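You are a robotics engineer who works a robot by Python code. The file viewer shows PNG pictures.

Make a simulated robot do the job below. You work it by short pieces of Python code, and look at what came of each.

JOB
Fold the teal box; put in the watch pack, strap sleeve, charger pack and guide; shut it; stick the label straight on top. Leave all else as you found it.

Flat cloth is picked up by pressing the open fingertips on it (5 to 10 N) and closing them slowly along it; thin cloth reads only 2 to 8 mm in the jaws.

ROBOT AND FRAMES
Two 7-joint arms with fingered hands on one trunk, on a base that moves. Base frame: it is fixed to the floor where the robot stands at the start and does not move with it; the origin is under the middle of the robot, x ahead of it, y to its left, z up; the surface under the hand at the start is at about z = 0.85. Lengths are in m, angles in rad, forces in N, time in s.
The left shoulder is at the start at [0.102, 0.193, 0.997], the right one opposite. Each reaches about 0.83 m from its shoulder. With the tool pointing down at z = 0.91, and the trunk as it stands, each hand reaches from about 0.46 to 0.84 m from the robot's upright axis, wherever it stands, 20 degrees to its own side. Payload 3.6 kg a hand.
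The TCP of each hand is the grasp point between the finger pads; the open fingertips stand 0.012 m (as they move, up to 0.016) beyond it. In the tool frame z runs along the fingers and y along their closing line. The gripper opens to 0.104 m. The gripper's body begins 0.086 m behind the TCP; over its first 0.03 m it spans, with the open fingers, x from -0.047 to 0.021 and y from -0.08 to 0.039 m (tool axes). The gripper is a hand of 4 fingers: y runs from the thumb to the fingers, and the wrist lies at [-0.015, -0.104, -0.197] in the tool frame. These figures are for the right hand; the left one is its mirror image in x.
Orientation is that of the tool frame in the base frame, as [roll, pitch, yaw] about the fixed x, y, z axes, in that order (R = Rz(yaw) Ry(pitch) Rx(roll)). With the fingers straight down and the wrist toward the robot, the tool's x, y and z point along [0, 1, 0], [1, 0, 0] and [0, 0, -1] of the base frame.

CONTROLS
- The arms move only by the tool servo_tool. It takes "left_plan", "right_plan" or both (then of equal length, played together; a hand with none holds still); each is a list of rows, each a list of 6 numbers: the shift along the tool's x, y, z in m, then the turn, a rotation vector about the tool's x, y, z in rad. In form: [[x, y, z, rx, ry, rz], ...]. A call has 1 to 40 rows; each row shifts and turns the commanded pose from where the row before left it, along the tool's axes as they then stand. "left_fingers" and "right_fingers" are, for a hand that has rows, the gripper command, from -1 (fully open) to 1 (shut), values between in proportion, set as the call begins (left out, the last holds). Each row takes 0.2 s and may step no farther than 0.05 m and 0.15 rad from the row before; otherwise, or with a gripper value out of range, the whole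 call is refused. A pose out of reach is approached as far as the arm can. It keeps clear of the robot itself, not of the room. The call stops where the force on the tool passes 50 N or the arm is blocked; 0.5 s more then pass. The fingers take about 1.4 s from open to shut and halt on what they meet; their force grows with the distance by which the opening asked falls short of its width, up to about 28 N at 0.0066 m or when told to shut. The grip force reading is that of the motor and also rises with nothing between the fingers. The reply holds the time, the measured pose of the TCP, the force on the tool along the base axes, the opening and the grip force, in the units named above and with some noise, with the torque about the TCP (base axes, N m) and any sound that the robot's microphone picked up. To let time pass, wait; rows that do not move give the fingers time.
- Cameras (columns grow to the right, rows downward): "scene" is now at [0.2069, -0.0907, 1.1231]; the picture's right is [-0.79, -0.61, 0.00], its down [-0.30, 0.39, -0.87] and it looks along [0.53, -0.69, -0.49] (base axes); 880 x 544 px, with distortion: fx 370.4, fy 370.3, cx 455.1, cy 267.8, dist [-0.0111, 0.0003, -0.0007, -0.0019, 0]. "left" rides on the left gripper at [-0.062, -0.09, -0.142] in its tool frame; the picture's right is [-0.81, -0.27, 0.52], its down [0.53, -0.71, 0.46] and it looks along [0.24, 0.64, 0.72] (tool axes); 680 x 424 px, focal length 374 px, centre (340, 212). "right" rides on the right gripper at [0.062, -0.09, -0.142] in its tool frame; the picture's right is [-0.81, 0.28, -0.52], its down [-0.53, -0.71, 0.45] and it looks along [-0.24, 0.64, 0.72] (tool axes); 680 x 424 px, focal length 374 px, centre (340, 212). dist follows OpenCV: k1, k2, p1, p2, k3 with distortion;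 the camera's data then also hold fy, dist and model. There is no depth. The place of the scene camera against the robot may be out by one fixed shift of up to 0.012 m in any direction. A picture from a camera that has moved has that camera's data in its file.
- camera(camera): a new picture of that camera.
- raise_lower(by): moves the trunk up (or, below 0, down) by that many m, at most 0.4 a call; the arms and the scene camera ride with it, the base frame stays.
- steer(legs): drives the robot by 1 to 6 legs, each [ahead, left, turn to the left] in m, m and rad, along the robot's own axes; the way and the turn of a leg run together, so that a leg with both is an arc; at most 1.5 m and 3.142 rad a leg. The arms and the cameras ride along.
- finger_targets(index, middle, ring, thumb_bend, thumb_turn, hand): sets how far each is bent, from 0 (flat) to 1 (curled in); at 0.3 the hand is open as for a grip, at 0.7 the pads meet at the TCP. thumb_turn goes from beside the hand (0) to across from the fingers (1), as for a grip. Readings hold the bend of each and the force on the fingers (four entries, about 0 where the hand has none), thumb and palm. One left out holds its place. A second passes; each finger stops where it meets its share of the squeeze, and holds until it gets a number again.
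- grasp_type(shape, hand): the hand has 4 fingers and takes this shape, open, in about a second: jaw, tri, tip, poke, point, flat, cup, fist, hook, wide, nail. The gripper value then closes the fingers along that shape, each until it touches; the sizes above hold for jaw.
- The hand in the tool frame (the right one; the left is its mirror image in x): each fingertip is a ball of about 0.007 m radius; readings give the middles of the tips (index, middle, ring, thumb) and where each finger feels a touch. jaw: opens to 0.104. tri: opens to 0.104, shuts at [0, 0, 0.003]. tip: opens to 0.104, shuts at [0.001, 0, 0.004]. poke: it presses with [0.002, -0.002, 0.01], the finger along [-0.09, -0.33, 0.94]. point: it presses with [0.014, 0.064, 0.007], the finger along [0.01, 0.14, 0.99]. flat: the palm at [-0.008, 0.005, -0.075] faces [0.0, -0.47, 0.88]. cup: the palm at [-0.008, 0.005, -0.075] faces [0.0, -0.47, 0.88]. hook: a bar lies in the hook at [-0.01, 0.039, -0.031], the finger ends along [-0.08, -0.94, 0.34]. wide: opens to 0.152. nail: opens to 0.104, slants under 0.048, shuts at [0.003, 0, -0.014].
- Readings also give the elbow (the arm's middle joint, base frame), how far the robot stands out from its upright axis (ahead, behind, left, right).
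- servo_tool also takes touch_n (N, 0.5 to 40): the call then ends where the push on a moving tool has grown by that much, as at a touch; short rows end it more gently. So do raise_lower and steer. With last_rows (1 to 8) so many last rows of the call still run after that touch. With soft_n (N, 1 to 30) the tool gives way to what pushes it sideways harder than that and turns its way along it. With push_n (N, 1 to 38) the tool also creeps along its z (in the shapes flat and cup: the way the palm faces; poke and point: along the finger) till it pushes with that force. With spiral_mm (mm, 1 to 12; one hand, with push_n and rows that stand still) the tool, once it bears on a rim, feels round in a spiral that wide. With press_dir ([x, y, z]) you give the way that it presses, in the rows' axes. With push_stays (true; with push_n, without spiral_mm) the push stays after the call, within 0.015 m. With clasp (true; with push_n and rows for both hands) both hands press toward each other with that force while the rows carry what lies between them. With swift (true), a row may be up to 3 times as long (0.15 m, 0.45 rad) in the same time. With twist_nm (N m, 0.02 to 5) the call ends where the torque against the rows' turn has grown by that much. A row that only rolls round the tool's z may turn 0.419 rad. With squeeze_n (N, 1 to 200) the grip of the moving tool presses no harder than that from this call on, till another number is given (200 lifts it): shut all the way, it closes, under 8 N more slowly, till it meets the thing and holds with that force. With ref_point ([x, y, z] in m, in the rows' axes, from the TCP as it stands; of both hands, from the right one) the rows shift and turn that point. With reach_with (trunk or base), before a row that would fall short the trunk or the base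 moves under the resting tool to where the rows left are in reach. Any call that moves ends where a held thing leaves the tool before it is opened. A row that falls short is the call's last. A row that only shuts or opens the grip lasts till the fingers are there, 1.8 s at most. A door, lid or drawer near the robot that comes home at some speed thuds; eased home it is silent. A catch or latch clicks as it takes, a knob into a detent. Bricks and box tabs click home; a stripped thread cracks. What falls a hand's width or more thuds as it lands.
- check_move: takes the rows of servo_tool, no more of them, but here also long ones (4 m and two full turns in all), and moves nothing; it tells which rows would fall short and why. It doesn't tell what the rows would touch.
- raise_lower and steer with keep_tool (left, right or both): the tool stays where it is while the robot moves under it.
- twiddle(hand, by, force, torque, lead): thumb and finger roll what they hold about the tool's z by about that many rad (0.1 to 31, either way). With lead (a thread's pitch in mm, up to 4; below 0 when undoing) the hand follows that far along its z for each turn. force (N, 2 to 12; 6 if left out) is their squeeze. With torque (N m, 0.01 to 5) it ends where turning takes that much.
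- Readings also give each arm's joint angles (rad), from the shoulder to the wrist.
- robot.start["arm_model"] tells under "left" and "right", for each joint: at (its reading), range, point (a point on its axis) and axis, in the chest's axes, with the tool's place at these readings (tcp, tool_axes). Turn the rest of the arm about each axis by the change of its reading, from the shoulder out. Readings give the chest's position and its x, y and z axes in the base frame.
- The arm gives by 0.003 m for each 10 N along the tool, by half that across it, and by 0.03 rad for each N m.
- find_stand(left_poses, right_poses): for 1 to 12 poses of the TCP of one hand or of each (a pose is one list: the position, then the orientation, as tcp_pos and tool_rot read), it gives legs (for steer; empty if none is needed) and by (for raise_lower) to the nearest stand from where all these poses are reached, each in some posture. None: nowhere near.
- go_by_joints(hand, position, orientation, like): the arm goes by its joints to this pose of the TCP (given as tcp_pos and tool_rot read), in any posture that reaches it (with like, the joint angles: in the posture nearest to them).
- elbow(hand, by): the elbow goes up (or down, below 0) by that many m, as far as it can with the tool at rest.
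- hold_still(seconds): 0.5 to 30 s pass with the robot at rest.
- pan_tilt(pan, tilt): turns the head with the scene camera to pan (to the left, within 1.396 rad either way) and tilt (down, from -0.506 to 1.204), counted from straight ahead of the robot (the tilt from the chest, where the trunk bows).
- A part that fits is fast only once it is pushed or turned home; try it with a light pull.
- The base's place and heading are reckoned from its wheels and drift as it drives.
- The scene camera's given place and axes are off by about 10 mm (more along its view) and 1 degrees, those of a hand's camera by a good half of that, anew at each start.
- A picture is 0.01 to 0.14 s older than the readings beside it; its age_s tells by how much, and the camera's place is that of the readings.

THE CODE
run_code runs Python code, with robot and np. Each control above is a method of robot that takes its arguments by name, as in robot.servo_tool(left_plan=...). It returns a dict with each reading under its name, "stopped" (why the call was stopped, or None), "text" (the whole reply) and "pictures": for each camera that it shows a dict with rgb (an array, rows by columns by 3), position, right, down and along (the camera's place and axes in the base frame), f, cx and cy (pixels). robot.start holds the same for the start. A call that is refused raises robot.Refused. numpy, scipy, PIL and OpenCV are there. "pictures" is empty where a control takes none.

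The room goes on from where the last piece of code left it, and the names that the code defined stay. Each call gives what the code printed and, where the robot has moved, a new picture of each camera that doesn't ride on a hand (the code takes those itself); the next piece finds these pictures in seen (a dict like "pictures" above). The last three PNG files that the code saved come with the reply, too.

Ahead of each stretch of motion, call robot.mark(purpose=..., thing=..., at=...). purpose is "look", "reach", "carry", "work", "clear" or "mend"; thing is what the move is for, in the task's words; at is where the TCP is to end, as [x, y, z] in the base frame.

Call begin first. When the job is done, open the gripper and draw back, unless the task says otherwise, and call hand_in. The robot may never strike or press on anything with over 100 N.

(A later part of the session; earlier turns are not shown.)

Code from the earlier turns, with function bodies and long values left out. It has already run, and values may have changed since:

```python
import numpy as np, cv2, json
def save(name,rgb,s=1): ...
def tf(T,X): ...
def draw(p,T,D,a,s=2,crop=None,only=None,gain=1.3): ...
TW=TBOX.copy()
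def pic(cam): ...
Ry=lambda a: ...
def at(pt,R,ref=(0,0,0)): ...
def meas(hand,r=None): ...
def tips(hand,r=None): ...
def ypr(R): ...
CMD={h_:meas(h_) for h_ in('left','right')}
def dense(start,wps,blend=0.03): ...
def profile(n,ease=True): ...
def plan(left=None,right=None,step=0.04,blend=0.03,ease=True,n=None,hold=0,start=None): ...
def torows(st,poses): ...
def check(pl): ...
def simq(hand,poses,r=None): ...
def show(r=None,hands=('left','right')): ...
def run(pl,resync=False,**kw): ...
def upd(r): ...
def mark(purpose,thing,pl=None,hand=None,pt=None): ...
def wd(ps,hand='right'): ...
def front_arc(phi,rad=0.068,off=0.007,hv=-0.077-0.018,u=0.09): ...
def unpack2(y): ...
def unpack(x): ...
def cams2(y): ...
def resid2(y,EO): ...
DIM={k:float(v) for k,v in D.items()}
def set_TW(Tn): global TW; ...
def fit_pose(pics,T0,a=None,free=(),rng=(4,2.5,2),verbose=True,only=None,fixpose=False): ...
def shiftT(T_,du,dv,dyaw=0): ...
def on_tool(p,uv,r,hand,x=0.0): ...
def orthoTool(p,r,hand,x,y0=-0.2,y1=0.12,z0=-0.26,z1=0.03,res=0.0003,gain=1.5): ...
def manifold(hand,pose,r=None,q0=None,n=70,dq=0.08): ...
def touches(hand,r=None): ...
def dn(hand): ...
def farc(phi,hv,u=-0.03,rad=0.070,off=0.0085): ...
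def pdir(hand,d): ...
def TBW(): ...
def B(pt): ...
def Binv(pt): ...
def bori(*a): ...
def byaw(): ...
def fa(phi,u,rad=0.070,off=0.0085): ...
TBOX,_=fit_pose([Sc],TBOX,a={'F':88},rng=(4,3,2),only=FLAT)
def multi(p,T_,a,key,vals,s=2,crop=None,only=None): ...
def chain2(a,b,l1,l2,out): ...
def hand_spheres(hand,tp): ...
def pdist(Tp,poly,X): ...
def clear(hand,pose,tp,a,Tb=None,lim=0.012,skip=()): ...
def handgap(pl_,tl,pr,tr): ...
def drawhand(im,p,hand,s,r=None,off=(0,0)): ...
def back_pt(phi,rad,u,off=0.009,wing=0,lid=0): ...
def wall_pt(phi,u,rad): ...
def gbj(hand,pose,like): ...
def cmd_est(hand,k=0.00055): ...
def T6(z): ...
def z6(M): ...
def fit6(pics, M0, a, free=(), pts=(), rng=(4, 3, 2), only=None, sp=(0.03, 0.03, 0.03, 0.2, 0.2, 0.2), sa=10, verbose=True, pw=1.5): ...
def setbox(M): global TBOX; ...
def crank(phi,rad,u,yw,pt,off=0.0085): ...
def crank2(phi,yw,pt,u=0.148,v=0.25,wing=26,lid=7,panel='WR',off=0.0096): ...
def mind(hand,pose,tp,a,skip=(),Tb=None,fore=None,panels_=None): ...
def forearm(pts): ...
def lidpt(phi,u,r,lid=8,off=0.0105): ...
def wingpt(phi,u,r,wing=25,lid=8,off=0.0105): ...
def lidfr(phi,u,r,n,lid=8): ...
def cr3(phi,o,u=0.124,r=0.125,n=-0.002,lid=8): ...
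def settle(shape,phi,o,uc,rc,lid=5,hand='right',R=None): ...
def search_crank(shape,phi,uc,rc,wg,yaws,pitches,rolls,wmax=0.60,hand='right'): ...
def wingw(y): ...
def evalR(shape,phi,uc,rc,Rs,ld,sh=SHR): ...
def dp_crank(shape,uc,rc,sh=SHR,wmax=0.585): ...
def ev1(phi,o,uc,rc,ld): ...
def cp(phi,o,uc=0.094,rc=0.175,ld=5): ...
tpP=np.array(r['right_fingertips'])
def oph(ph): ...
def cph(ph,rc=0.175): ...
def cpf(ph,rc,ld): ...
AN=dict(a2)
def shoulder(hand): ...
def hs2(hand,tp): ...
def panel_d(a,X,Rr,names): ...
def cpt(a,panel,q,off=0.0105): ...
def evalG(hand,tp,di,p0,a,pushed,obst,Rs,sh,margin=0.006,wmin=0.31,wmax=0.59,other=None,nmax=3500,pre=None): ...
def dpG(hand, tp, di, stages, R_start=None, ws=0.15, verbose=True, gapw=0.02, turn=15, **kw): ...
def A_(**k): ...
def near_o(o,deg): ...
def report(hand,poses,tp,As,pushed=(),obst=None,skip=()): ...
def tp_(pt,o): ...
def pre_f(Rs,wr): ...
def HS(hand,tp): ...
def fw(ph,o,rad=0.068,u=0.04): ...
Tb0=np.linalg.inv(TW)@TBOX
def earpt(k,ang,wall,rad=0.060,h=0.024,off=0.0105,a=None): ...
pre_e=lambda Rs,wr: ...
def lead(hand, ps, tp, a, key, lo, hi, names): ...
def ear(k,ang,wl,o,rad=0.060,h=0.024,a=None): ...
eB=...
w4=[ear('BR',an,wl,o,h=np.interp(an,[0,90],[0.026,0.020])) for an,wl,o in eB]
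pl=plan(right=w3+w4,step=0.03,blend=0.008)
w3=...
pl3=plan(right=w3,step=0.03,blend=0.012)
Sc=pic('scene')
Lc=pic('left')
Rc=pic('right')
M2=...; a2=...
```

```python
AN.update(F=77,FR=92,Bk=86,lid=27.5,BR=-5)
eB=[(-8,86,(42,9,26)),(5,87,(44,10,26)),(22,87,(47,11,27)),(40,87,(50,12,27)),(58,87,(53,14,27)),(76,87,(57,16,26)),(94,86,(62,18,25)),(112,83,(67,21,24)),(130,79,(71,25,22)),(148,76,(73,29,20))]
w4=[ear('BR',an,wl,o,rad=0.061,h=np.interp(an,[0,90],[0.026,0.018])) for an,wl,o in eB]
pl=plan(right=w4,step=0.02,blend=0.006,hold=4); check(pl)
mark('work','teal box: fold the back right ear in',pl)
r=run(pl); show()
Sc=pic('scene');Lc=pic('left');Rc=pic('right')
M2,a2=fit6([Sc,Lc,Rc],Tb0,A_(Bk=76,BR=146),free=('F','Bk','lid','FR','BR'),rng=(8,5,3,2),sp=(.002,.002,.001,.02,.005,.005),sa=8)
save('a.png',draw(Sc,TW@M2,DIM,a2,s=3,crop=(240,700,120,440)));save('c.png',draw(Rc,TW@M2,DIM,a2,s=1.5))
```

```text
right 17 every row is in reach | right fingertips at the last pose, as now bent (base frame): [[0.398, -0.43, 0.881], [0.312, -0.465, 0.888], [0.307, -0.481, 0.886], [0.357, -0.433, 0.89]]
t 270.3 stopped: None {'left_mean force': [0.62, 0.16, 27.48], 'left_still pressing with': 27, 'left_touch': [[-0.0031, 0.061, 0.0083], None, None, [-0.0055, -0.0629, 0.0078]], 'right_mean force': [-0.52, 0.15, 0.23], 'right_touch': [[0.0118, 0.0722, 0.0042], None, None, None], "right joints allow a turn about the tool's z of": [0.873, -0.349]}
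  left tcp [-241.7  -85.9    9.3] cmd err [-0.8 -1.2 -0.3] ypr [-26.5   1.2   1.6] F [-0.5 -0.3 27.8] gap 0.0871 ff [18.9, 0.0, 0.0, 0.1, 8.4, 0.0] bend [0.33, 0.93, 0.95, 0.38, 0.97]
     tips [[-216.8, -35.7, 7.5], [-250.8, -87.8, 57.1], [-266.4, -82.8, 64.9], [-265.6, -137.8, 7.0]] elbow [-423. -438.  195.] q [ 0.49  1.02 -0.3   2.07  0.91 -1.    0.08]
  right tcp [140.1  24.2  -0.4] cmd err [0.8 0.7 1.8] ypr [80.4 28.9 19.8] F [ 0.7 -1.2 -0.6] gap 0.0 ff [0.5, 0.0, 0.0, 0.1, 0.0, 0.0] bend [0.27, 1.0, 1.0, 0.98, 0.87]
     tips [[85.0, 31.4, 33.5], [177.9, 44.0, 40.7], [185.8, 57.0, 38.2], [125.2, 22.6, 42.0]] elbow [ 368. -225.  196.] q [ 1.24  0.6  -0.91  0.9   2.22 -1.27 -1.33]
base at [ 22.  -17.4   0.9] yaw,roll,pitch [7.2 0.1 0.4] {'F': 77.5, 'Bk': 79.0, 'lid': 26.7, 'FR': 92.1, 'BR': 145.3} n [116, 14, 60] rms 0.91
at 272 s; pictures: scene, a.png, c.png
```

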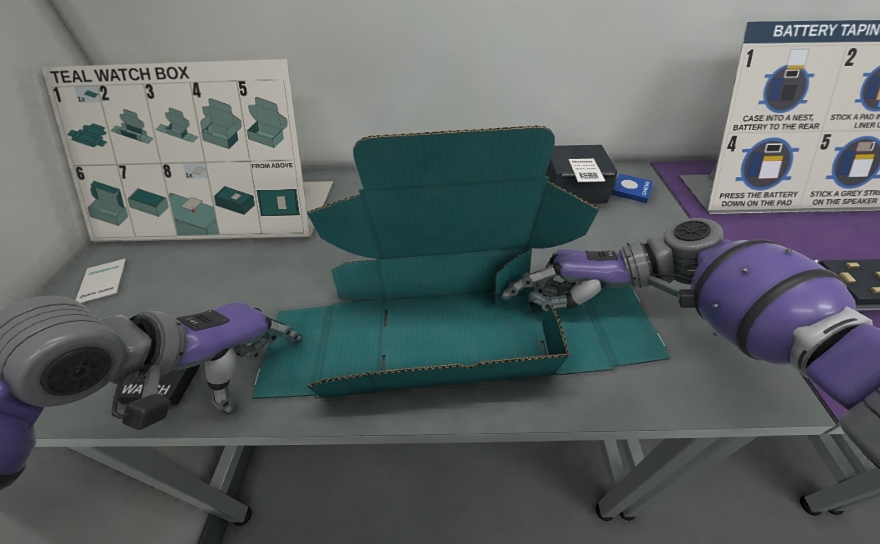

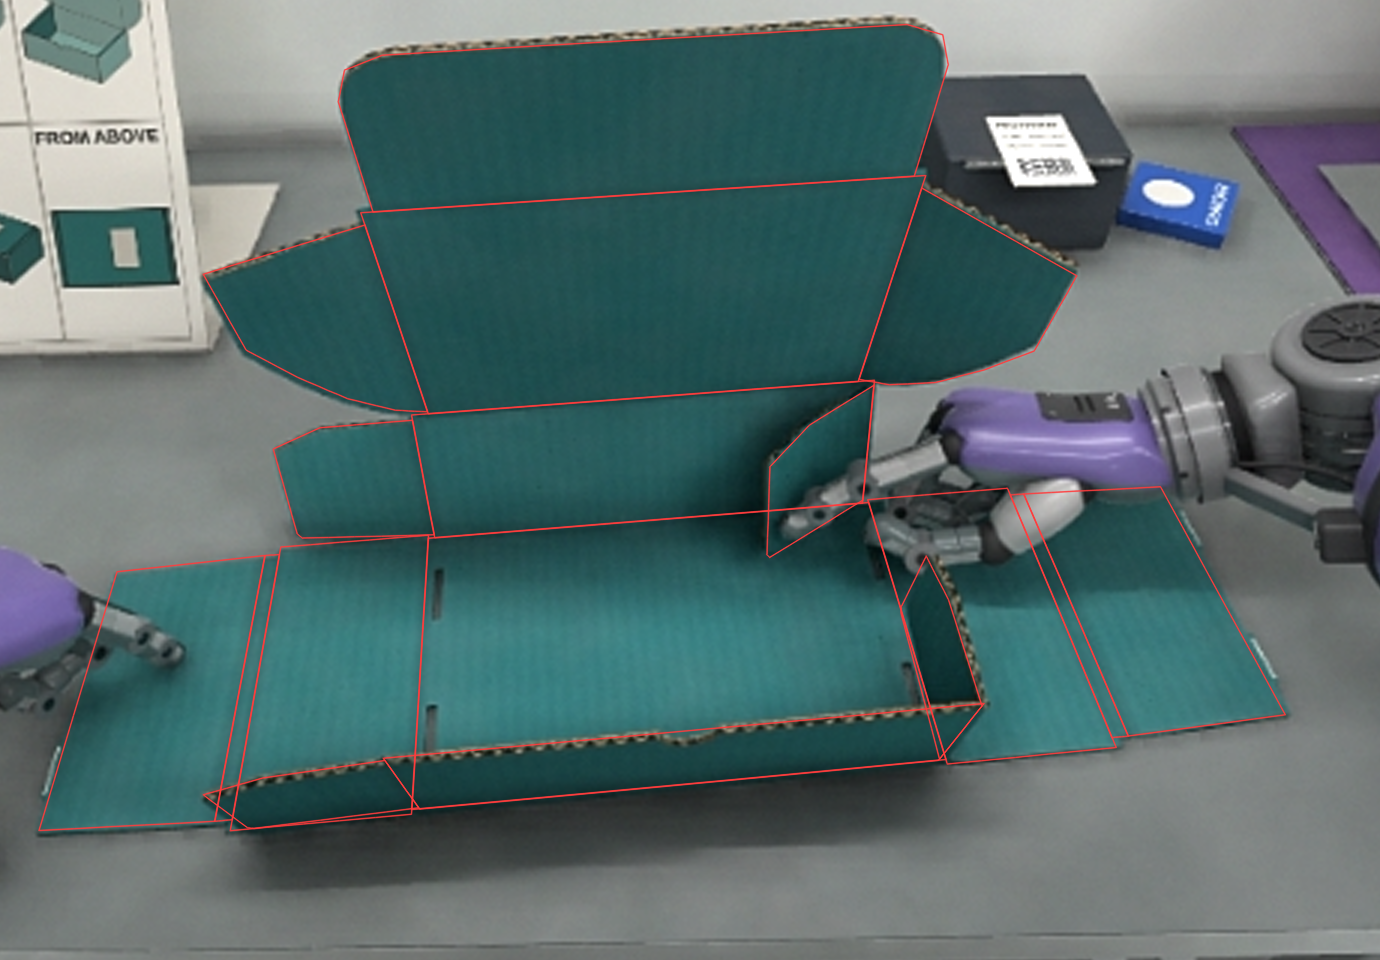

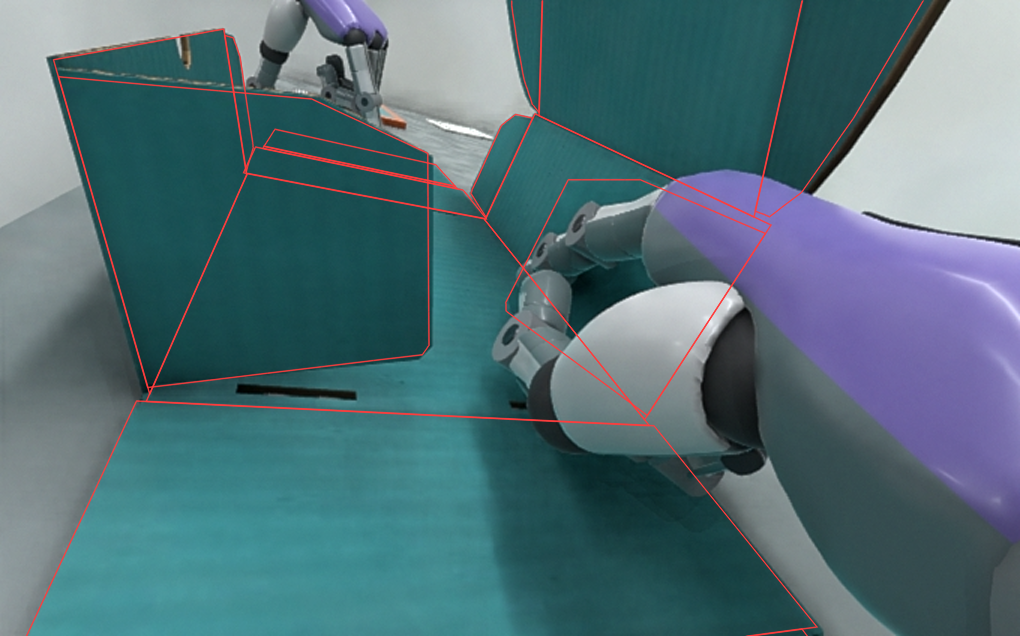

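```python
print(DIM)
AN.update(F=77.5,FR=92,Bk=79,lid=26.7,BR=89,WR=25,WL=0,BL=-5,FL=-2)
tpJ=np.array([[0.006,0.007,0.004],[-0.011,0.007,0.004],[-0.027,0.008,0],[0,-0.008,0.003]])
def jaw(w): 
    t=tpJ.copy(); t[:3,1]+=w/2; t[3,1]-=w/2; return t
T_save=TBOX.copy()
# predicted box pose after the pivot
Tb=TBW(); c=tf(Tb,[0.11,0,0]); Mp=T6([c[0],c[1],0,np.radians(12.3),0,0])@T6([-c[0],-c[1],0,0,0,0])@Tb; setbox(Mp); print(z6(Mp))
def h1(o,ang,wl,rad=0.048,h=0.048):
    p_,a=earpt('BR',ang,wl,rad,h,off=0.0015); return at(p_,bori(*o),(0,0,0.003)),a
out=[]
for yw in (85,95,105,115):
  for pt in (-15,0,15):
    for rl in (20,30,40,50):
        ps,a=h1((yw,pt,rl),110,90); q,e,pts=simq('right',[ps])[0]
        d=mind('right',ps,jaw(0.003),a,panels_=('lid','WR','flap','Bk','FR','F'),fore=forearm(pts))
        d2=mind('right',ps,jaw(0.003),dict(a,lid=2),panels_=('lid','WR','flap','Bk','FR','F'),fore=forearm(pts))
        d3=mind('right',ps,jaw(0.003),a,panels_=('BR',),skip=('index_tip','middle_tip','ring_tip','thumb_tip'))
        out.append((float(d[0]),(yw,pt,rl),d[1],d2,d3,np.round(q,1),round(e,3)))
out.sort(key=lambda x:-x[0])
for x in out[:20]: print(x)
TBOX=T_save
```

```text
{'A': 118.34558025269911, 'B': 76.39278911675929, 'H': 78.01913661147613, 'Ae': 114.998773064361, 'E': 187.36145893987015, 'Hs': 77.53435842474529, 'Rg': 7.534358424745296, 'Hi': 75.57300825158654, 'Al': 106.81017320578235, 'Ld': 149.52750937303736, 'Wg': 175.6476768126055, 'Af': 102.31751587241467, 'Fl': 72.2102578262357, 'Bi0': 73.5244827961585, 'Bi1': 70.52462268283928, 'So': 78.5, 'sl': 111.80817750098613}
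[ 0.028  -0.0409  0.      0.345   0.      0.    ]
(-9.0, (85, 15, 40), 'middle:lid', (np.float64(-12.9), 'fore:WR'), (np.float64(6.9), 'index:BR'), array([ 1.6,  0.2, -1.1,  0.3,  2. , -1.9, -1.2]), np.float64(0.044))
(-9.0, (95, 15, 30), 'ring:Bk', (np.float64(-20.8), 'fore:WR'), (np.float64(9.1), 'index:BR'), array([ 1.7,  0.2, -1.1,  0.3,  1.9, -1.9, -1.5]), np.float64(0.037))
(-9.0, (95, 15, 40), 'ring:Bk', (np.float64(-26.0), 'fore:WR'), (np.float64(9.2), 'index:BR'), array([ 1.7,  0.2, -1.1,  0.3,  2. , -2. , -1.3]), np.float64(0.054))
(-9.5, (85, 15, 30), 'thenar:WR', (np.float64(-16.5), 'thenar:WR'), (np.float64(7.9), 'index:BR'), array([ 1.6,  0.2, -1.1,  0.4,  2. , -1.8, -1.4]), np.float64(0.02))
(-10.3, (85, 0, 30), 'fore:flap', (np.float64(-23.9), 'fore:WR'), (np.float64(7.7), 'thumb:BR'), array([ 1.7,  0.2, -1.2,  0.4,  1.9, -1.8, -1.3]), np.float64(0.017))
(-11.5, (105, 15, 30), 'fore:flap', (np.float64(-27.1), 'fore:WR'), (np.float64(7.3), 'thumb:BR'), array([ 1.7,  0.2, -1.2,  0.3,  1.9, -2. , -1.6]), np.float64(0.046))
(-12.2, (95, 15, 20), 'palm:lid', (np.float64(-17.0), 'thenar:WR'), (np.float64(9.0), 'index:BR'), array([ 1.7,  0.2, -1.1,  0.4,  1.9, -1.9, -1.6]), np.float64(0.014))
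(-12.4, (85, 15, 50), 'fore:WR', (np.float64(-15.1), 'fore:WR'), (np.float64(6.2), 'index:BR'), array([ 1.6,  0.2, -1.1,  0.3,  2. , -1.9, -1.1]), np.float64(0.06))
(-12.9, (105, 15, 20), 'palm:lid', (np.float64(-22.7), 'fore:WR'), (np.float64(8.5), 'thumb:BR'), array([ 1.7,  0.2, -1.1,  0.4,  1.9, -2. , -1.7]), np.float64(0.029))
(-14.7, (95, 15, 50), 'fore:WR', (np.float64(-31.2), 'fore:WR'), (np.float64(8.9), 'thumb:BR'), array([ 1.6,  0.2, -1.2,  0.3,  2. , -2. , -1.2]), np.float64(0.075))
(-15.0, (95, 0, 20), 'palm:lid', (np.float64(-21.0), 'fore:WR'), (np.float64(6.0), 'thumb:BR'), array([ 1.7,  0.1, -1.3,  0.3,  1.8, -1.8, -1.6]), np.float64(0.0))
(-15.6, (85, -15, 20), 'thenar:WR', (np.float64(-18.7), 'palm:WR'), (np.float64(2.2), 'thumb:BR'), array([ 1.7,  0.2, -1.4,  0.7,  1.8, -1.7, -1.2]), np.float64(0.0))
(-15.9, (85, 0, 20), 'thenar:WR', (np.float64(-17.7), 'palm:WR'), (np.float64(8.8), 'thumb:BR'), array([ 1.7,  0.3, -1.2,  0.6,  1.9, -1.7, -1.3]), np.float64(0.0))
(-15.9, (85, 0, 40), 'fore:flap', (np.float64(-26.7), 'fore:WR'), (np.float64(6.1), 'thumb:BR'), array([ 1.7,  0.1, -1.2,  0.4,  1.9, -2. , -1.3]), np.float64(0.046))
(-16.0, (85, 15, 20), 'thenar:WR', (np.float64(-17.3), 'palm:WR'), (np.float64(8.6), 'index:BR'), array([ 1.6,  0.3, -1.1,  0.5,  2. , -1.7, -1.5]), np.float64(0.0))
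(-16.3, (85, 0, 50), 'fore:flap', (np.float64(-33.2), 'fore:WR'), (np.float64(4.0), 'thumb:BR'), array([ 1.7,  0.1, -1.2,  0.3,  1.9, -2. , -1.1]), np.float64(0.066))
(-16.6, (105, 15, 40), 'fore:flap', (np.float64(-32.0), 'fore:WR'), (np.float64(4.8), 'thumb:BR'), array([ 1.7,  0.1, -1.2,  0.3,  1.9, -2. , -1.4]), np.float64(0.069))
(-19.3, (105, 15, 50), 'fore:flap', (np.float64(-37.9), 'fore:WR'), (np.float64(1.0), 'thumb:BR'), array([ 1.7,  0.1, -1.2,  0.3,  1.9, -2. , -1.3]), np.float64(0.093))
(-21.5, (115, 15, 20), 'fore:flap', (np.float64(-24.8), 'fore:WR'), (np.float64(5.0), 'thumb:BR'), array([ 1.7,  0.1, -1.2,  0.3,  1.9, -2. , -1.8]), np.float64(0.038))
(-26.9, (95, -15, 20), 'fore:flap', (np.float64(-26.1), 'fore:flap'), (np.float64(-0.1), 'thumb:BR'), array([ 1.7,  0.2, -1.4,  0.6,  1.7, -1.8, -1.4]), np.float64(0.0))
at 272 s; pictures: none, as the robot has not moved
```

```python
setbox(Mp); out=[]
for yw in (80,90,100,110,120):
  for pt in (-15,0,15,30):
    for rl in (-20,-30,-40,-50,-60):
        ps,a=h1((yw,pt,rl),110,90); q,e,pts=simq('right',[ps])[0]
        d=mind('right',ps,jaw(0.003),a,panels_=('lid','WR','flap','Bk','FR','F'),fore=forearm(pts))
        d2=mind('right',ps,jaw(0.003),dict(a,lid=2),panels_=('lid','WR','flap','Bk','FR','F'),fore=forearm(pts))
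        d3=mind('right',ps,jaw(0.003),a,panels_=('BR',),skip=('index_tip','middle_tip','ring_tip','thumb_tip'))
        out.append((float(d[0]),(yw,pt,rl),d[1],float(d2[0]),d2[1],float(d3[0]),d3[1],np.round(q,1),round(e,3)))
out.sort(key=lambda x:-x[0])
for x in out[:24]: print(x)
TBOX=T_save
```

```text
(12.0, (80, 15, -40), 'thenar:FR', 12.0, 'thenar:FR', 6.3, 'index:BR', array([ 1.1,  0.9, -0.9,  1.7,  1.8, -0.8, -1.8]), np.float64(0.0))
(11.6, (90, 0, -40), 'thumb:FR', 11.6, 'thumb:FR', 6.1, 'index:BR', array([ 1.2,  0.9, -1. ,  1.8,  1.6, -0.8, -1.5]), np.float64(0.0))
(11.6, (100, -15, -40), 'thumb:FR', 11.6, 'thumb:FR', 6.7, 'index:BR', array([ 1.3,  0.9, -1.2,  1.9,  1.3, -0.8, -1.3]), np.float64(0.0))
(11.4, (80, 30, -40), 'index:FR', 11.4, 'index:FR', 7.1, 'index:BR', array([ 1. ,  0.7, -0.7,  1.4,  2.1, -1.1, -2.1]), np.float64(0.0))
(9.9, (110, -15, -40), 'flange:WR', 15.1, 'thumb:FR', 4.8, 'index:BR', array([ 1.3,  0.9, -1.1,  1.8,  1.5, -0.9, -1.7]), np.float64(0.0))
(9.8, (80, -15, -40), 'thumb:FR', 9.8, 'thumb:FR', 8.0, 'thumb:BR', array([ 1.4,  0.9, -1.3,  2. ,  0.8, -0.9, -0.6]), np.float64(0.0))
(9.8, (90, -15, -40), 'thumb:FR', 9.8, 'thumb:FR', 9.9, 'index:BR', array([ 1.4,  0.9, -1.2,  1.9,  1. , -0.8, -1. ]), np.float64(0.0))
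(9.8, (100, 0, -50), 'palm:FR', 9.8, 'palm:FR', 4.6, 'index:BR', array([ 1.1,  0.9, -0.9,  1.7,  1.8, -0.8, -2. ]), np.float64(0.0))
(7.6, (90, 15, -40), 'palm:WR', 17.1, 'index:FR', 6.2, 'index:BR', array([ 1.1,  0.8, -0.8,  1.6,  2. , -1. , -2. ]), np.float64(0.0))
(7.0, (80, 0, -40), 'thumb:FR', 7.0, 'thumb:FR', 8.6, 'index:BR', array([ 1.3,  0.9, -1.1,  1.9,  1.3, -0.7, -1.1]), np.float64(0.0))
(7.0, (90, 15, -50), 'palm:FR', 7.0, 'palm:FR', 4.6, 'index:BR', array([ 1. ,  0.8, -0.7,  1.6,  2. , -0.9, -2.2]), np.float64(0.0))
(6.8, (90, -15, -30), 'flange:WR', 15.0, 'ring_tip:Bk', 8.8, 'thumb:BR', array([ 1.5,  0.8, -1.3,  1.8,  1.2, -1. , -1. ]), np.float64(0.0))
(6.2, (110, -15, -50), 'thenar:FR', 6.2, 'thenar:FR', 5.3, 'index:BR', array([ 1.2,  0.9, -1. ,  1.8,  1.5, -0.7, -1.8]), np.float64(0.0))
(5.5, (80, -15, -30), 'palm:lid', 13.6, 'ring_tip:Bk', 7.5, 'thumb:BR', array([ 1.5,  0.8, -1.3,  1.9,  1. , -1. , -0.7]), np.float64(0.0))
(5.5, (80, 15, -50), 'thenar:FR', 5.5, 'thenar:FR', 4.6, 'index:BR', array([ 1. ,  0.9, -0.8,  1.8,  1.8, -0.6, -2. ]), np.float64(0.0))
(5.5, (110, 0, -50), 'palm:FR', 5.5, 'palm:FR', 4.8, 'index:BR', array([ 1.1,  0.8, -0.8,  1.6,  1.9, -1. , -2.2]), np.float64(0.0))
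(5.0, (100, 15, -50), 'palm:FR', 5.0, 'palm:FR', 5.7, 'index:BR', array([ 1.1,  0.7, -0.7,  1.5,  2.1, -1.1, -2.3]), np.float64(0.0))
(5.0, (120, -15, -50), 'palm:FR', 5.0, 'palm:FR', 5.2, 'index:BR', array([ 1.1,  0.9, -0.9,  1.7,  1.7, -0.9, -2.1]), np.float64(0.0))
(4.1, (80, 0, -30), 'flange:WR', 14.9, 'ring_tip:Bk', 10.7, 'index:BR', array([ 1.3,  0.9, -1.1,  1.8,  1.4, -0.8, -1.1]), np.float64(0.0))
(3.0, (90, 0, -50), 'thenar:FR', 3.0, 'thenar:FR', 5.2, 'index:BR', array([ 1.1,  0.9, -1. ,  1.9,  1.5, -0.6, -1.7]), np.float64(0.0))
(2.9, (80, 30, -50), 'palm:FR', 2.9, 'palm:FR', 5.3, 'index:BR', array([ 0.9,  0.7, -0.6,  1.5,  2.2, -1. , -2.3]), np.float64(0.0))
(2.7, (80, -15, -50), 'thumb:FR', 2.7, 'thumb:FR', 8.4, 'thumb:BR', array([ 1.2,  0.9, -1.1,  2.1,  0.5, -0.8, -0.6]), np.float64(0.0))
(2.3, (120, 30, -60), 'palm:WR', 4.3, 'index:FR', 12.5, 'thumb:BR', array([ 1.4,  0.3, -0.6,  0.5,  1.9, -2. , -3. ]), np.float64(0.006))
(2.0, (100, -15, -50), 'thumb:FR', 2.0, 'thumb:FR', 6.7, 'index:BR', array([ 1.2,  0.9, -1.1,  1.9,  1.2, -0.6, -1.4]), np.float64(0.0))
at 272 s; pictures: none, as the robot has not moved
```

```python
tpLo=np.array([[-0.006,0.059,0.003],[0.009,-0.004,-0.047],[0.025,-0.007,-0.055],[0,-0.06,0.002]])
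tpPL=tpP*[-1,1,1]; IPL=tpPL[0].copy()
def tpl_(pt,o): return at(B(pt),bori(*o),IPL)
def earL(k,ang,wl,o,rad=0.060,h=0.024,a=None): return at(earpt(k,ang,wl,rad,h,a=a)[0],bori(*o),IPL)
setbox(Mp); gp,a_=h1((88,0,-40),89,79); TBOX=T_save
stR=(gp[0]-gp[1][:,2]*0.095+np.array([0.015,0,0]),gp[1])
wR=[ear('BR',128,80,(71,25,21),0.061,0.018),ear('BR',100,80,(68,22,18),0.061,0.018),tp_([0.165,0.012,0.035],(72,18,6)),tp_([0.175,-0.035,0.095],(88,6,-22)),stR]
plR=plan(right=wR,step=0.035,blend=0.012)
report('right',plR['right'],tpP,[A_()]*40,pushed=('BR',),obst=('F','FR','lid','WR','flap','Bk','SR'))
print(mind('right',stR,jaw(0.104),A_()))
cL=cmd_est('left'); print(cL[0])
stL=tpl_([-0.232,0.06,0.075],(-42,9,-26))
wL=[(cL[0]+[0,0,0.05],cL[1]),stL]
plL=plan(left=wL,step=0.035,blend=0.02,start={'left':cL})
qs=simq('left',plL['left'])
for ps,(q,e,pts) in zip(plL['left'],qs): print((ps[0]+ps[1]@tpLo[3]).round(3),mind('left',ps,tpLo,A_(),fore=forearm(pts)),np.round(q,1))
print(mind('left',stL,tpPL,A_()))
```

```text
[76. 35. 30.] [79.7 27.4 20.4] (np.float64(-9.0), 'index:BR') (np.float64(13.4), 'middle:WR') [ 1.2  0.6 -0.9  1.   2.2 -1.3 -1.3] 0.0 [0.56]
   [95. 24. 31.] [77.5 24.1 20.1] (np.float64(-8.9), 'index:BR') (np.float64(18.3), 'ring:SR') [ 1.2  0.7 -0.9  1.1  2.2 -1.2 -1.2] 0.0 [0.546]
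   [124.  17.  32.] [76.1 21.3 15.8] (np.float64(-3.0), 'index_tip:BR') (np.float64(19.2), 'index_tip:FR') [ 1.2  0.8 -0.9  1.1  2.2 -1.2 -1.2] 0.0 [0.536]
   [146.  14.  34.] [77.9 19.6 10.6] (np.float64(19.0), 'index_tip:BR') (np.float64(23.4), 'index_tip:SR') [ 1.2  0.8 -0.9  1.2  2.1 -1.2 -1.3] 0.0 [0.534]
   [165.  11.  37.] [79.8 17.8  5.3] (np.float64(29.1), 'index_tip:table') (np.float64(26.1), 'index_tip:SR') [ 1.2  0.9 -0.9  1.2  2.1 -1.2 -1.4] 0.0 [0.531]
   [166.   2.  48.] [82.2 16.2  0.1] (np.float64(40.3), 'index_tip:BR') (np.float64(37.4), 'index_tip:SR') [ 1.2  0.9 -0.9  1.3  2.1 -1.2 -1.4] 0.0 [0.513]
   [168.  -7.  59.] [84.7 14.5 -5. ] (np.float64(44.7), 'index_tip:BR') (np.float64(45.2), 'index_tip:FR') [ 1.2  1.  -0.9  1.4  2.  -1.1 -1.4] 0.0 [0.496]
   [169. -15.  70.] [ 87.5  12.4 -10. ] (np.float64(50.9), 'index_tip:BR') (np.float64(46.3), 'index_tip:FR') [ 1.2  1.1 -0.9  1.5  2.  -1.1 -1.4] 0.0 [0.478]
   [171. -23.  80.] [ 90.4  10.1 -14.9] (np.float64(58.3), 'index_tip:BR') (np.float64(48.2), 'index_tip:FR') [ 1.2  1.1 -0.9  1.6  2.  -1.1 -1.5] 0.0 [0.461]
   [174. -31.  90.] [ 93.7   7.5 -19.7] (np.float64(66.5), 'index_tip:BR') (np.float64(51.0), 'index_tip:FR') [ 1.2  1.2 -0.8  1.7  2.  -1.1 -1.5] 0.0 [0.444]
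   [161. -37. 100.] [ 97.    5.5 -24.6] (np.float64(64.3), 'index_tip:BR') (np.float64(40.4), 'index_tip:FR') [ 1.2  1.2 -0.8  1.8  1.9 -1.  -1.5] 0.0 [0.422]
   [132. -40. 109.] [100.2   4.1 -29.9] (np.float64(59.4), 'index_tip:BR') (np.float64(23.2), 'index_tip:FR') [ 1.2  1.2 -0.8  1.9  1.8 -0.9 -1.5] 0.0 [0.398]
   [104. -43. 118.] [103.8   2.3 -35. ] (np.float64(66.4), 'index_tip:BR') (np.float64(28.5), 'index_tip:FR') [ 1.2  1.2 -0.9  2.   1.7 -0.9 -1.4] 0.0 [0.376]
   [ 84. -45. 124.] [106.5   0.8 -38.5] (np.float64(76.9), 'index_tip:BR') (np.float64(42.7), 'index_tip:FR') [ 1.2  1.2 -0.9  2.1  1.7 -0.8 -1.4] 0.0 [0.362]
   [ 76. -45. 127.] [107.8   0.  -40. ] (np.float64(82.5), 'index_tip:BR') (np.float64(50.0), 'index_tip:FR') [ 1.2  1.1 -0.9  2.1  1.6 -0.8 -1.4] 0.0 [0.356]
(np.float64(50.2), 'index_tip:FR')
[-0.2413 -0.0859 -0.0058]
[-0.268 -0.14   0.   ] (np.float64(-7.5), 'index_tip:R2L') [ 0.5  1.  -0.3  2.1  0.9 -1.   0.1]
[-0.268 -0.14   0.022] (np.float64(12.5), 'index_tip:R2L') [ 0.5  1.  -0.3  2.1  0.9 -1.   0.1]
[-0.27  -0.134  0.042] (np.float64(34.3), 'index_tip:R2L') [ 0.5  1.1 -0.3  2.1  1.1 -1.   0.1]
[-0.273 -0.125  0.044] (np.float64(36.3), 'thumb_tip:table') [ 0.6  1.1 -0.3  2.   1.2 -1.  -0. ]
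[-0.276 -0.115  0.046] (np.float64(38.0), 'thumb_tip:table') [ 0.6  1.  -0.3  1.9  1.4 -1.  -0.2]
[-0.279 -0.106  0.047] (np.float64(39.7), 'thumb_tip:table') [ 0.7  1.  -0.3  1.8  1.5 -1.1 -0.3]
[-0.282 -0.096  0.049] (np.float64(41.4), 'thumb_tip:table') [ 0.7  1.  -0.3  1.7  1.6 -1.1 -0.3]
[-0.284 -0.09   0.05 ] (np.float64(42.6), 'thumb_tip:table') [ 0.8  0.9 -0.3  1.6  1.7 -1.2 -0.4]
[-0.285 -0.087  0.051] (np.float64(43.0), 'thumb_tip:table') [ 0.8  0.9 -0.3  1.5  1.7 -1.2 -0.4]
(np.float64(50.6), 'index_tip:BL')
at 272 s; pictures: none, as the robot has not moved
```

```python
CMD['left']=cL
wR[3]=tp_([0.165,-0.03,0.105],(88,6,-22))
plR=plan(right=wR,step=0.035,blend=0.015); n=len(plR['right'])
plL=plan(left=wL,n=n-4,blend=0.02)
pl={'right':plR['right'],'left':[cL]*4+plL['left']}; check(pl)
mark('reach','teal box: back ears',pl,'left')
r=run(pl,resync=True)
r=upd(robot.grasp_type(shape='point',hand='left'))
r=upd(robot.grasp_type(shape='jaw',hand='right')); show()
print(r['left_fingertips'],r['right_fingertips'])
Sc=pic('scene');Lc=pic('left');Rc=pic('right')
M2,a2=fit6([Sc,Lc,Rc],Tb0,A_(),free=('F','Bk','lid','FR','BR','BL','FL','WR'),rng=(8,5,3,2),sp=(.002,.002,.001,.02,.005,.005),sa=8)
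save('a.png',draw(Sc,TW@M2,DIM,a2,s=3,crop=(240,700,120,440)));save('c.png',draw(Rc,TW@M2,DIM,a2,s=1.5));save('b.png',draw(Lc,TW@M2,DIM,a2,s=1.5))
```

```text
right 15 every row is in reach | right fingertips at the last pose, as now bent (base frame): [[0.359, -0.354, 0.975], [0.291, -0.375, 1.034], [0.293, -0.383, 1.049], [0.322, -0.353, 0.993]]
left 15 every row is in reach | left fingertips at the last pose, as now bent (base frame): [[0.696, -0.335, 0.912], [0.743, -0.283, 0.947], [0.761, -0.285, 0.946], [0.727, -0.227, 0.904]]
t 280.8 stopped: None {}
  left tcp [-256.2  -35.6   59.1] cmd err [-0.1 -0.1 -0.2] ypr [-33.2   6.7 -26.8] F [-0.4  1.6  0.6] gap 0.0 ff [0.0, 0.0, 0.0, 0.0, 0.1, 0.1] bend [0.29, 1.0, 1.0, 0.99, 0.87]
     tips [[-214.6, 11.5, 72.2], [-291.5, -28.4, 105.7], [-307.5, -22.9, 102.9], [-239.8, -13.4, 94.3]] elbow [-405. -378.  188.] q [ 0.79  0.89 -0.24  1.54  1.65 -1.23 -0.38]
  right tcp [158.1 -25.5 132.9] cmd err [-0.1 -0.1 -0.3] ypr [107.7  -0.1 -39.7] F [-0.4  0.3  0.2] gap 0.0921 ff [0.0, 0.0, 0.1, 0.1, 0.0, 0.0] bend [0.32, 0.37, 0.36, 0.33, 0.96]
     tips [[103.2, -45.4, 126.3], [107.5, -29.7, 136.2], [103.2, -19.9, 148.6], [212.4, -8.0, 130.7]] elbow [ 493. -312.  272.] q [ 1.2   1.14 -0.87  2.08  1.63 -0.83 -1.37]
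[[-0.0139, 0.0627, -0.0003], [0.0089, -0.0066, -0.0579], [0.0248, -0.0101, -0.0632], [-0.0172, 0.031, -0.0273]] [[0.0059, 0.0584, 0.0035], [-0.0109, 0.0495, 0.0046], [-0.027, 0.0506, 0.0019], [0.0012, -0.057, 0.002]]
base at [ 22.3 -18.7   1.6] yaw,roll,pitch [7.4 0.  0.5] {'F': 78.2, 'Bk': 79.1, 'lid': 26.6, 'FR': 92.0, 'BR': 86.8, 'BL': -6.1, 'FL': -1.4, 'WR': 22.1} n [114, 56, 53] rms 0.72
at 281 s; pictures: scene, a.png, c.png, b.png
```

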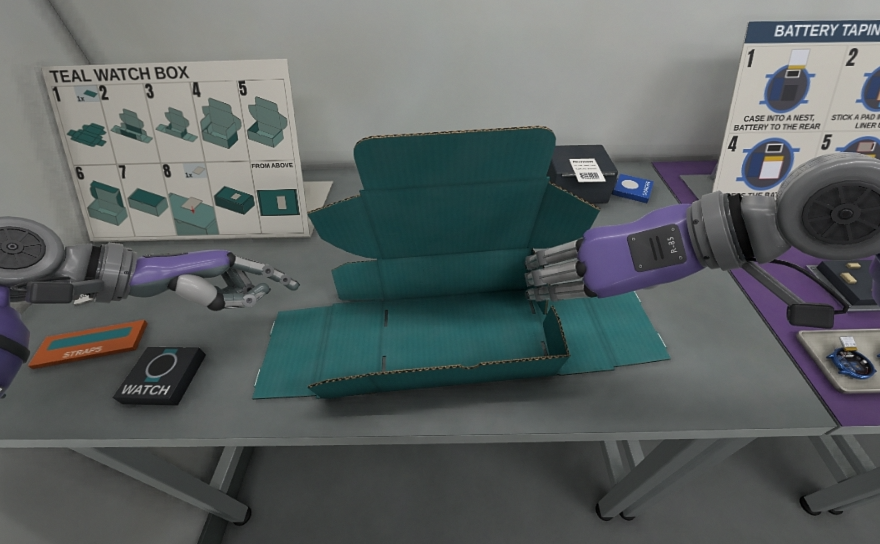

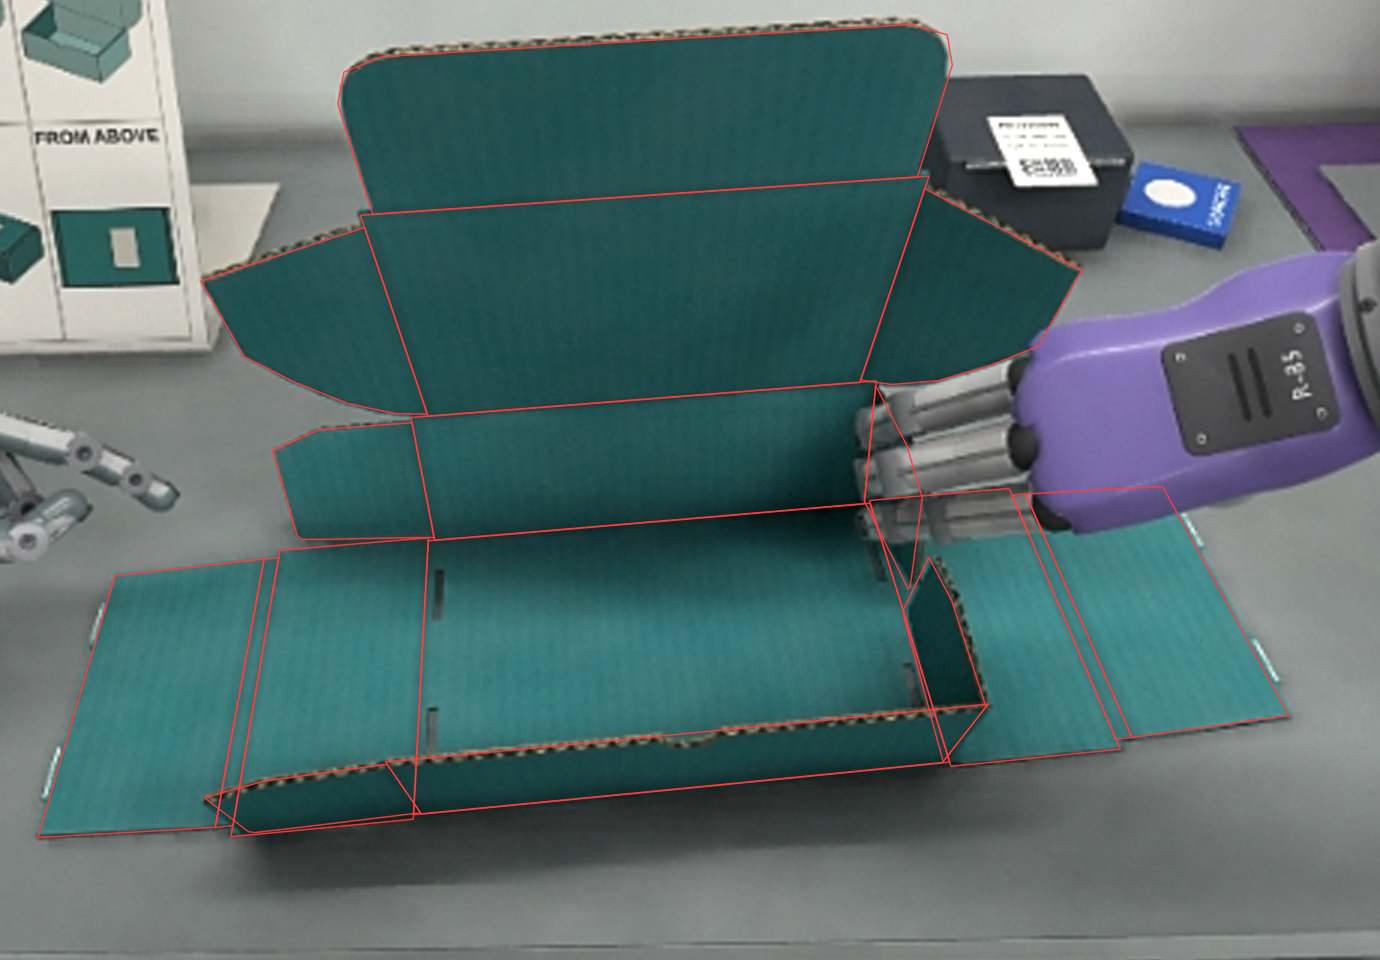

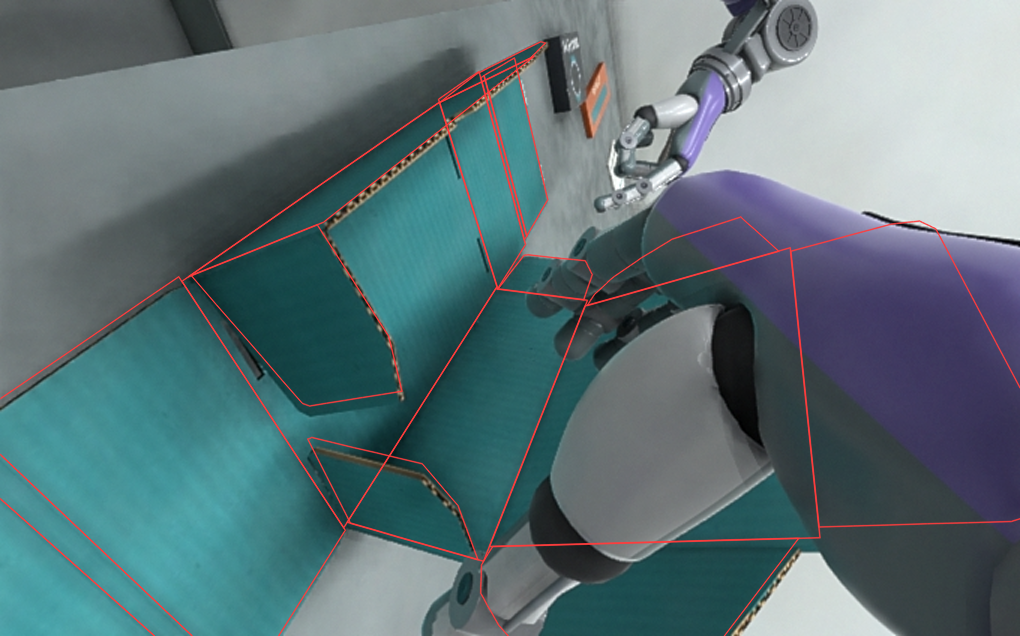

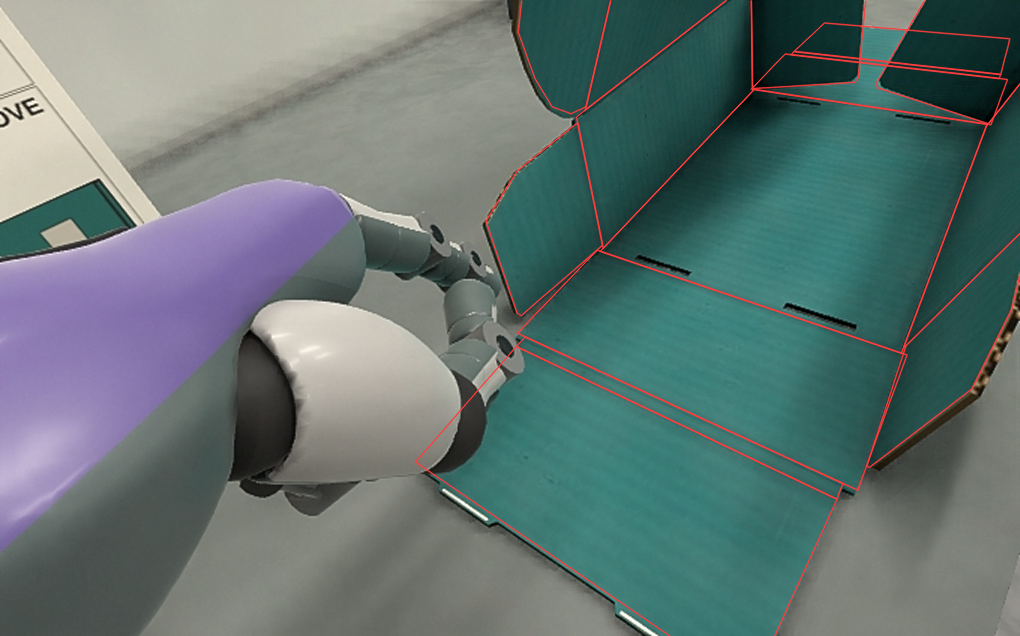

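```python
S_items=Sc
AN.update({k:a2[k] for k in ('F','Bk','lid','FR','BR','BL','FL','WR')})
setbox(T6([0.0223,-0.0181,0,np.radians(7.3),0,0])); Tb0=np.linalg.inv(TW)@TBOX; T_save=TBOX.copy()
tpPL=np.array(r['left_fingertips']); IPL=tpPL[0].copy()
oH=(-44,10,-26)
wH=[tpl_([-0.208,0.112,0.036],oH),earL('BL',-20,79,oH,0.062,0.026)]
Tb=TBW(); c=tf(Tb,[0.11,0,0]); wP=[]
for dg in (0,3,6,9,12.8):
    setbox(T6([c[0],c[1],0,np.radians(dg),0,0])@T6([-c[0],-c[1],0,0,0,0])@Tb); wP.append(earL('BL',-8,79,oH,0.060,0.024))
print(B([-0.255,-0.0712,0]),mind('right',meas('right'),np.array(r['right_fingertips']),A_()))
TBOX=T_save
plH=plan(left=wH,step=0.03,blend=0.015)
report('left',plH['left'],tpPL,[A_()]*20,pushed=('BL',),obst=('WL','lid','SL','R2L','FL'))
plP=plan(left=wP,step=0.016,blend=0.008,start={'left':wH[-1]})
pl={'left':plH['left']+plP['left']}; check(pl)
mark('work','teal box: swing its left side over the table edge',pl)
r=run(pl); show(hands=('left',))
Sc=pic('scene');Lc=pic('left');Rc=pic('right')
M2,a2=fit6([Sc,Lc,Rc],Mp@T6([0,0,0.003,0,0,0]),A_(),free=('F','Bk','lid','BL'),rng=(14,10,8,5,3,2),sp=(.02,.02,.001,.1,.005,.005),sa=4)
save('a.png',draw(Sc,TW@M2,DIM,a2,s=3,crop=(220,700,120,490)));save('c.png',draw(Rc,TW@M2,DIM,a2,s=1.5));save('b.png',draw(Lc,TW@M2,DIM,a2,s=1.5))
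```

```text
[-0.1869 -0.1964  0.    ] (np.float64(56.1), 'index_tip:FR')
   [-227.   69.   66.] [-33.8   7.3 -26.6] (np.float64(40.7), 'index_tip:BL') (np.float64(55.4), 'index_tip:R2L') [ 0.8  0.9 -0.3  1.5  1.6 -1.2 -0.4] 0.0 [0.482]
   [-218.   90.   51.] [-35.2   8.6 -26.3] (np.float64(23.5), 'index_tip:BL') (np.float64(43.8), 'index_tip:R2L') [ 0.9  0.8 -0.3  1.4  1.6 -1.2 -0.5] 0.0 [0.504]
   [-207.  110.   37.] [-36.6   9.9 -26. ] (np.float64(18.6), 'index_tip:BL') (np.float64(29.5), 'index_tip:table') [ 1.   0.7 -0.3  1.2  1.6 -1.2 -0.6] 0.0 [0.525]
   [-182.  112.   27.] [-36.7  10.  -26. ] (np.float64(10.4), 'index_tip:BL') (np.float64(19.3), 'index_tip:table') [ 1.   0.7 -0.4  1.2  1.6 -1.2 -0.6] 0.0 [0.523]
   [-170.  112.   23.] [-36.7  10.  -26. ] (np.float64(4.8), 'thumb_tip:BL') (np.float64(15.1), 'index_tip:table') [ 1.   0.7 -0.4  1.2  1.5 -1.2 -0.6] 0.0 [0.521]
left 12 every row is in reach | left fingertips at the last pose, as now bent (base frame): [[0.635, -0.33, 0.873], [0.688, -0.259, 0.903], [0.705, -0.258, 0.9], [0.646, -0.296, 0.893]]
t 283.8 stopped: None {'left_touch': [[-0.0197, 0.0547, -0.0158], None, None, None], "left joints allow a turn about the tool's z of": [2.793, -2.967]}
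  left tcp [-200.7  -64.     6.7] cmd err [-0.3 -2.6 -0.1] ypr [-23.8   9.8 -25.7] F [-1.5  0.2  0.1] gap 0.0 ff [0.3, 0.0, 0.1, 0.0, 0.0, 0.1] bend [0.29, 1.0, 1.0, 0.99, 0.87]
     tips [[-168.6, -11.4, 22.6], [-236.8, -66.0, 53.2], [-253.5, -63.4, 50.5], [-188.9, -40.9, 43.2]] elbow [-393. -435.  158.] q [ 0.48  0.86 -0.2   1.82  1.39 -0.89 -0.13]
base at [ 26.9 -38.    2.1] yaw,roll,pitch [16.5 -0.1 -0.2] {'F': 77.8, 'Bk': 81.0, 'lid': 26.9, 'BL': 6.5} n [108, 32, 50] rms 0.71
at 285 s; pictures: scene, a.png, c.png, b.png
```

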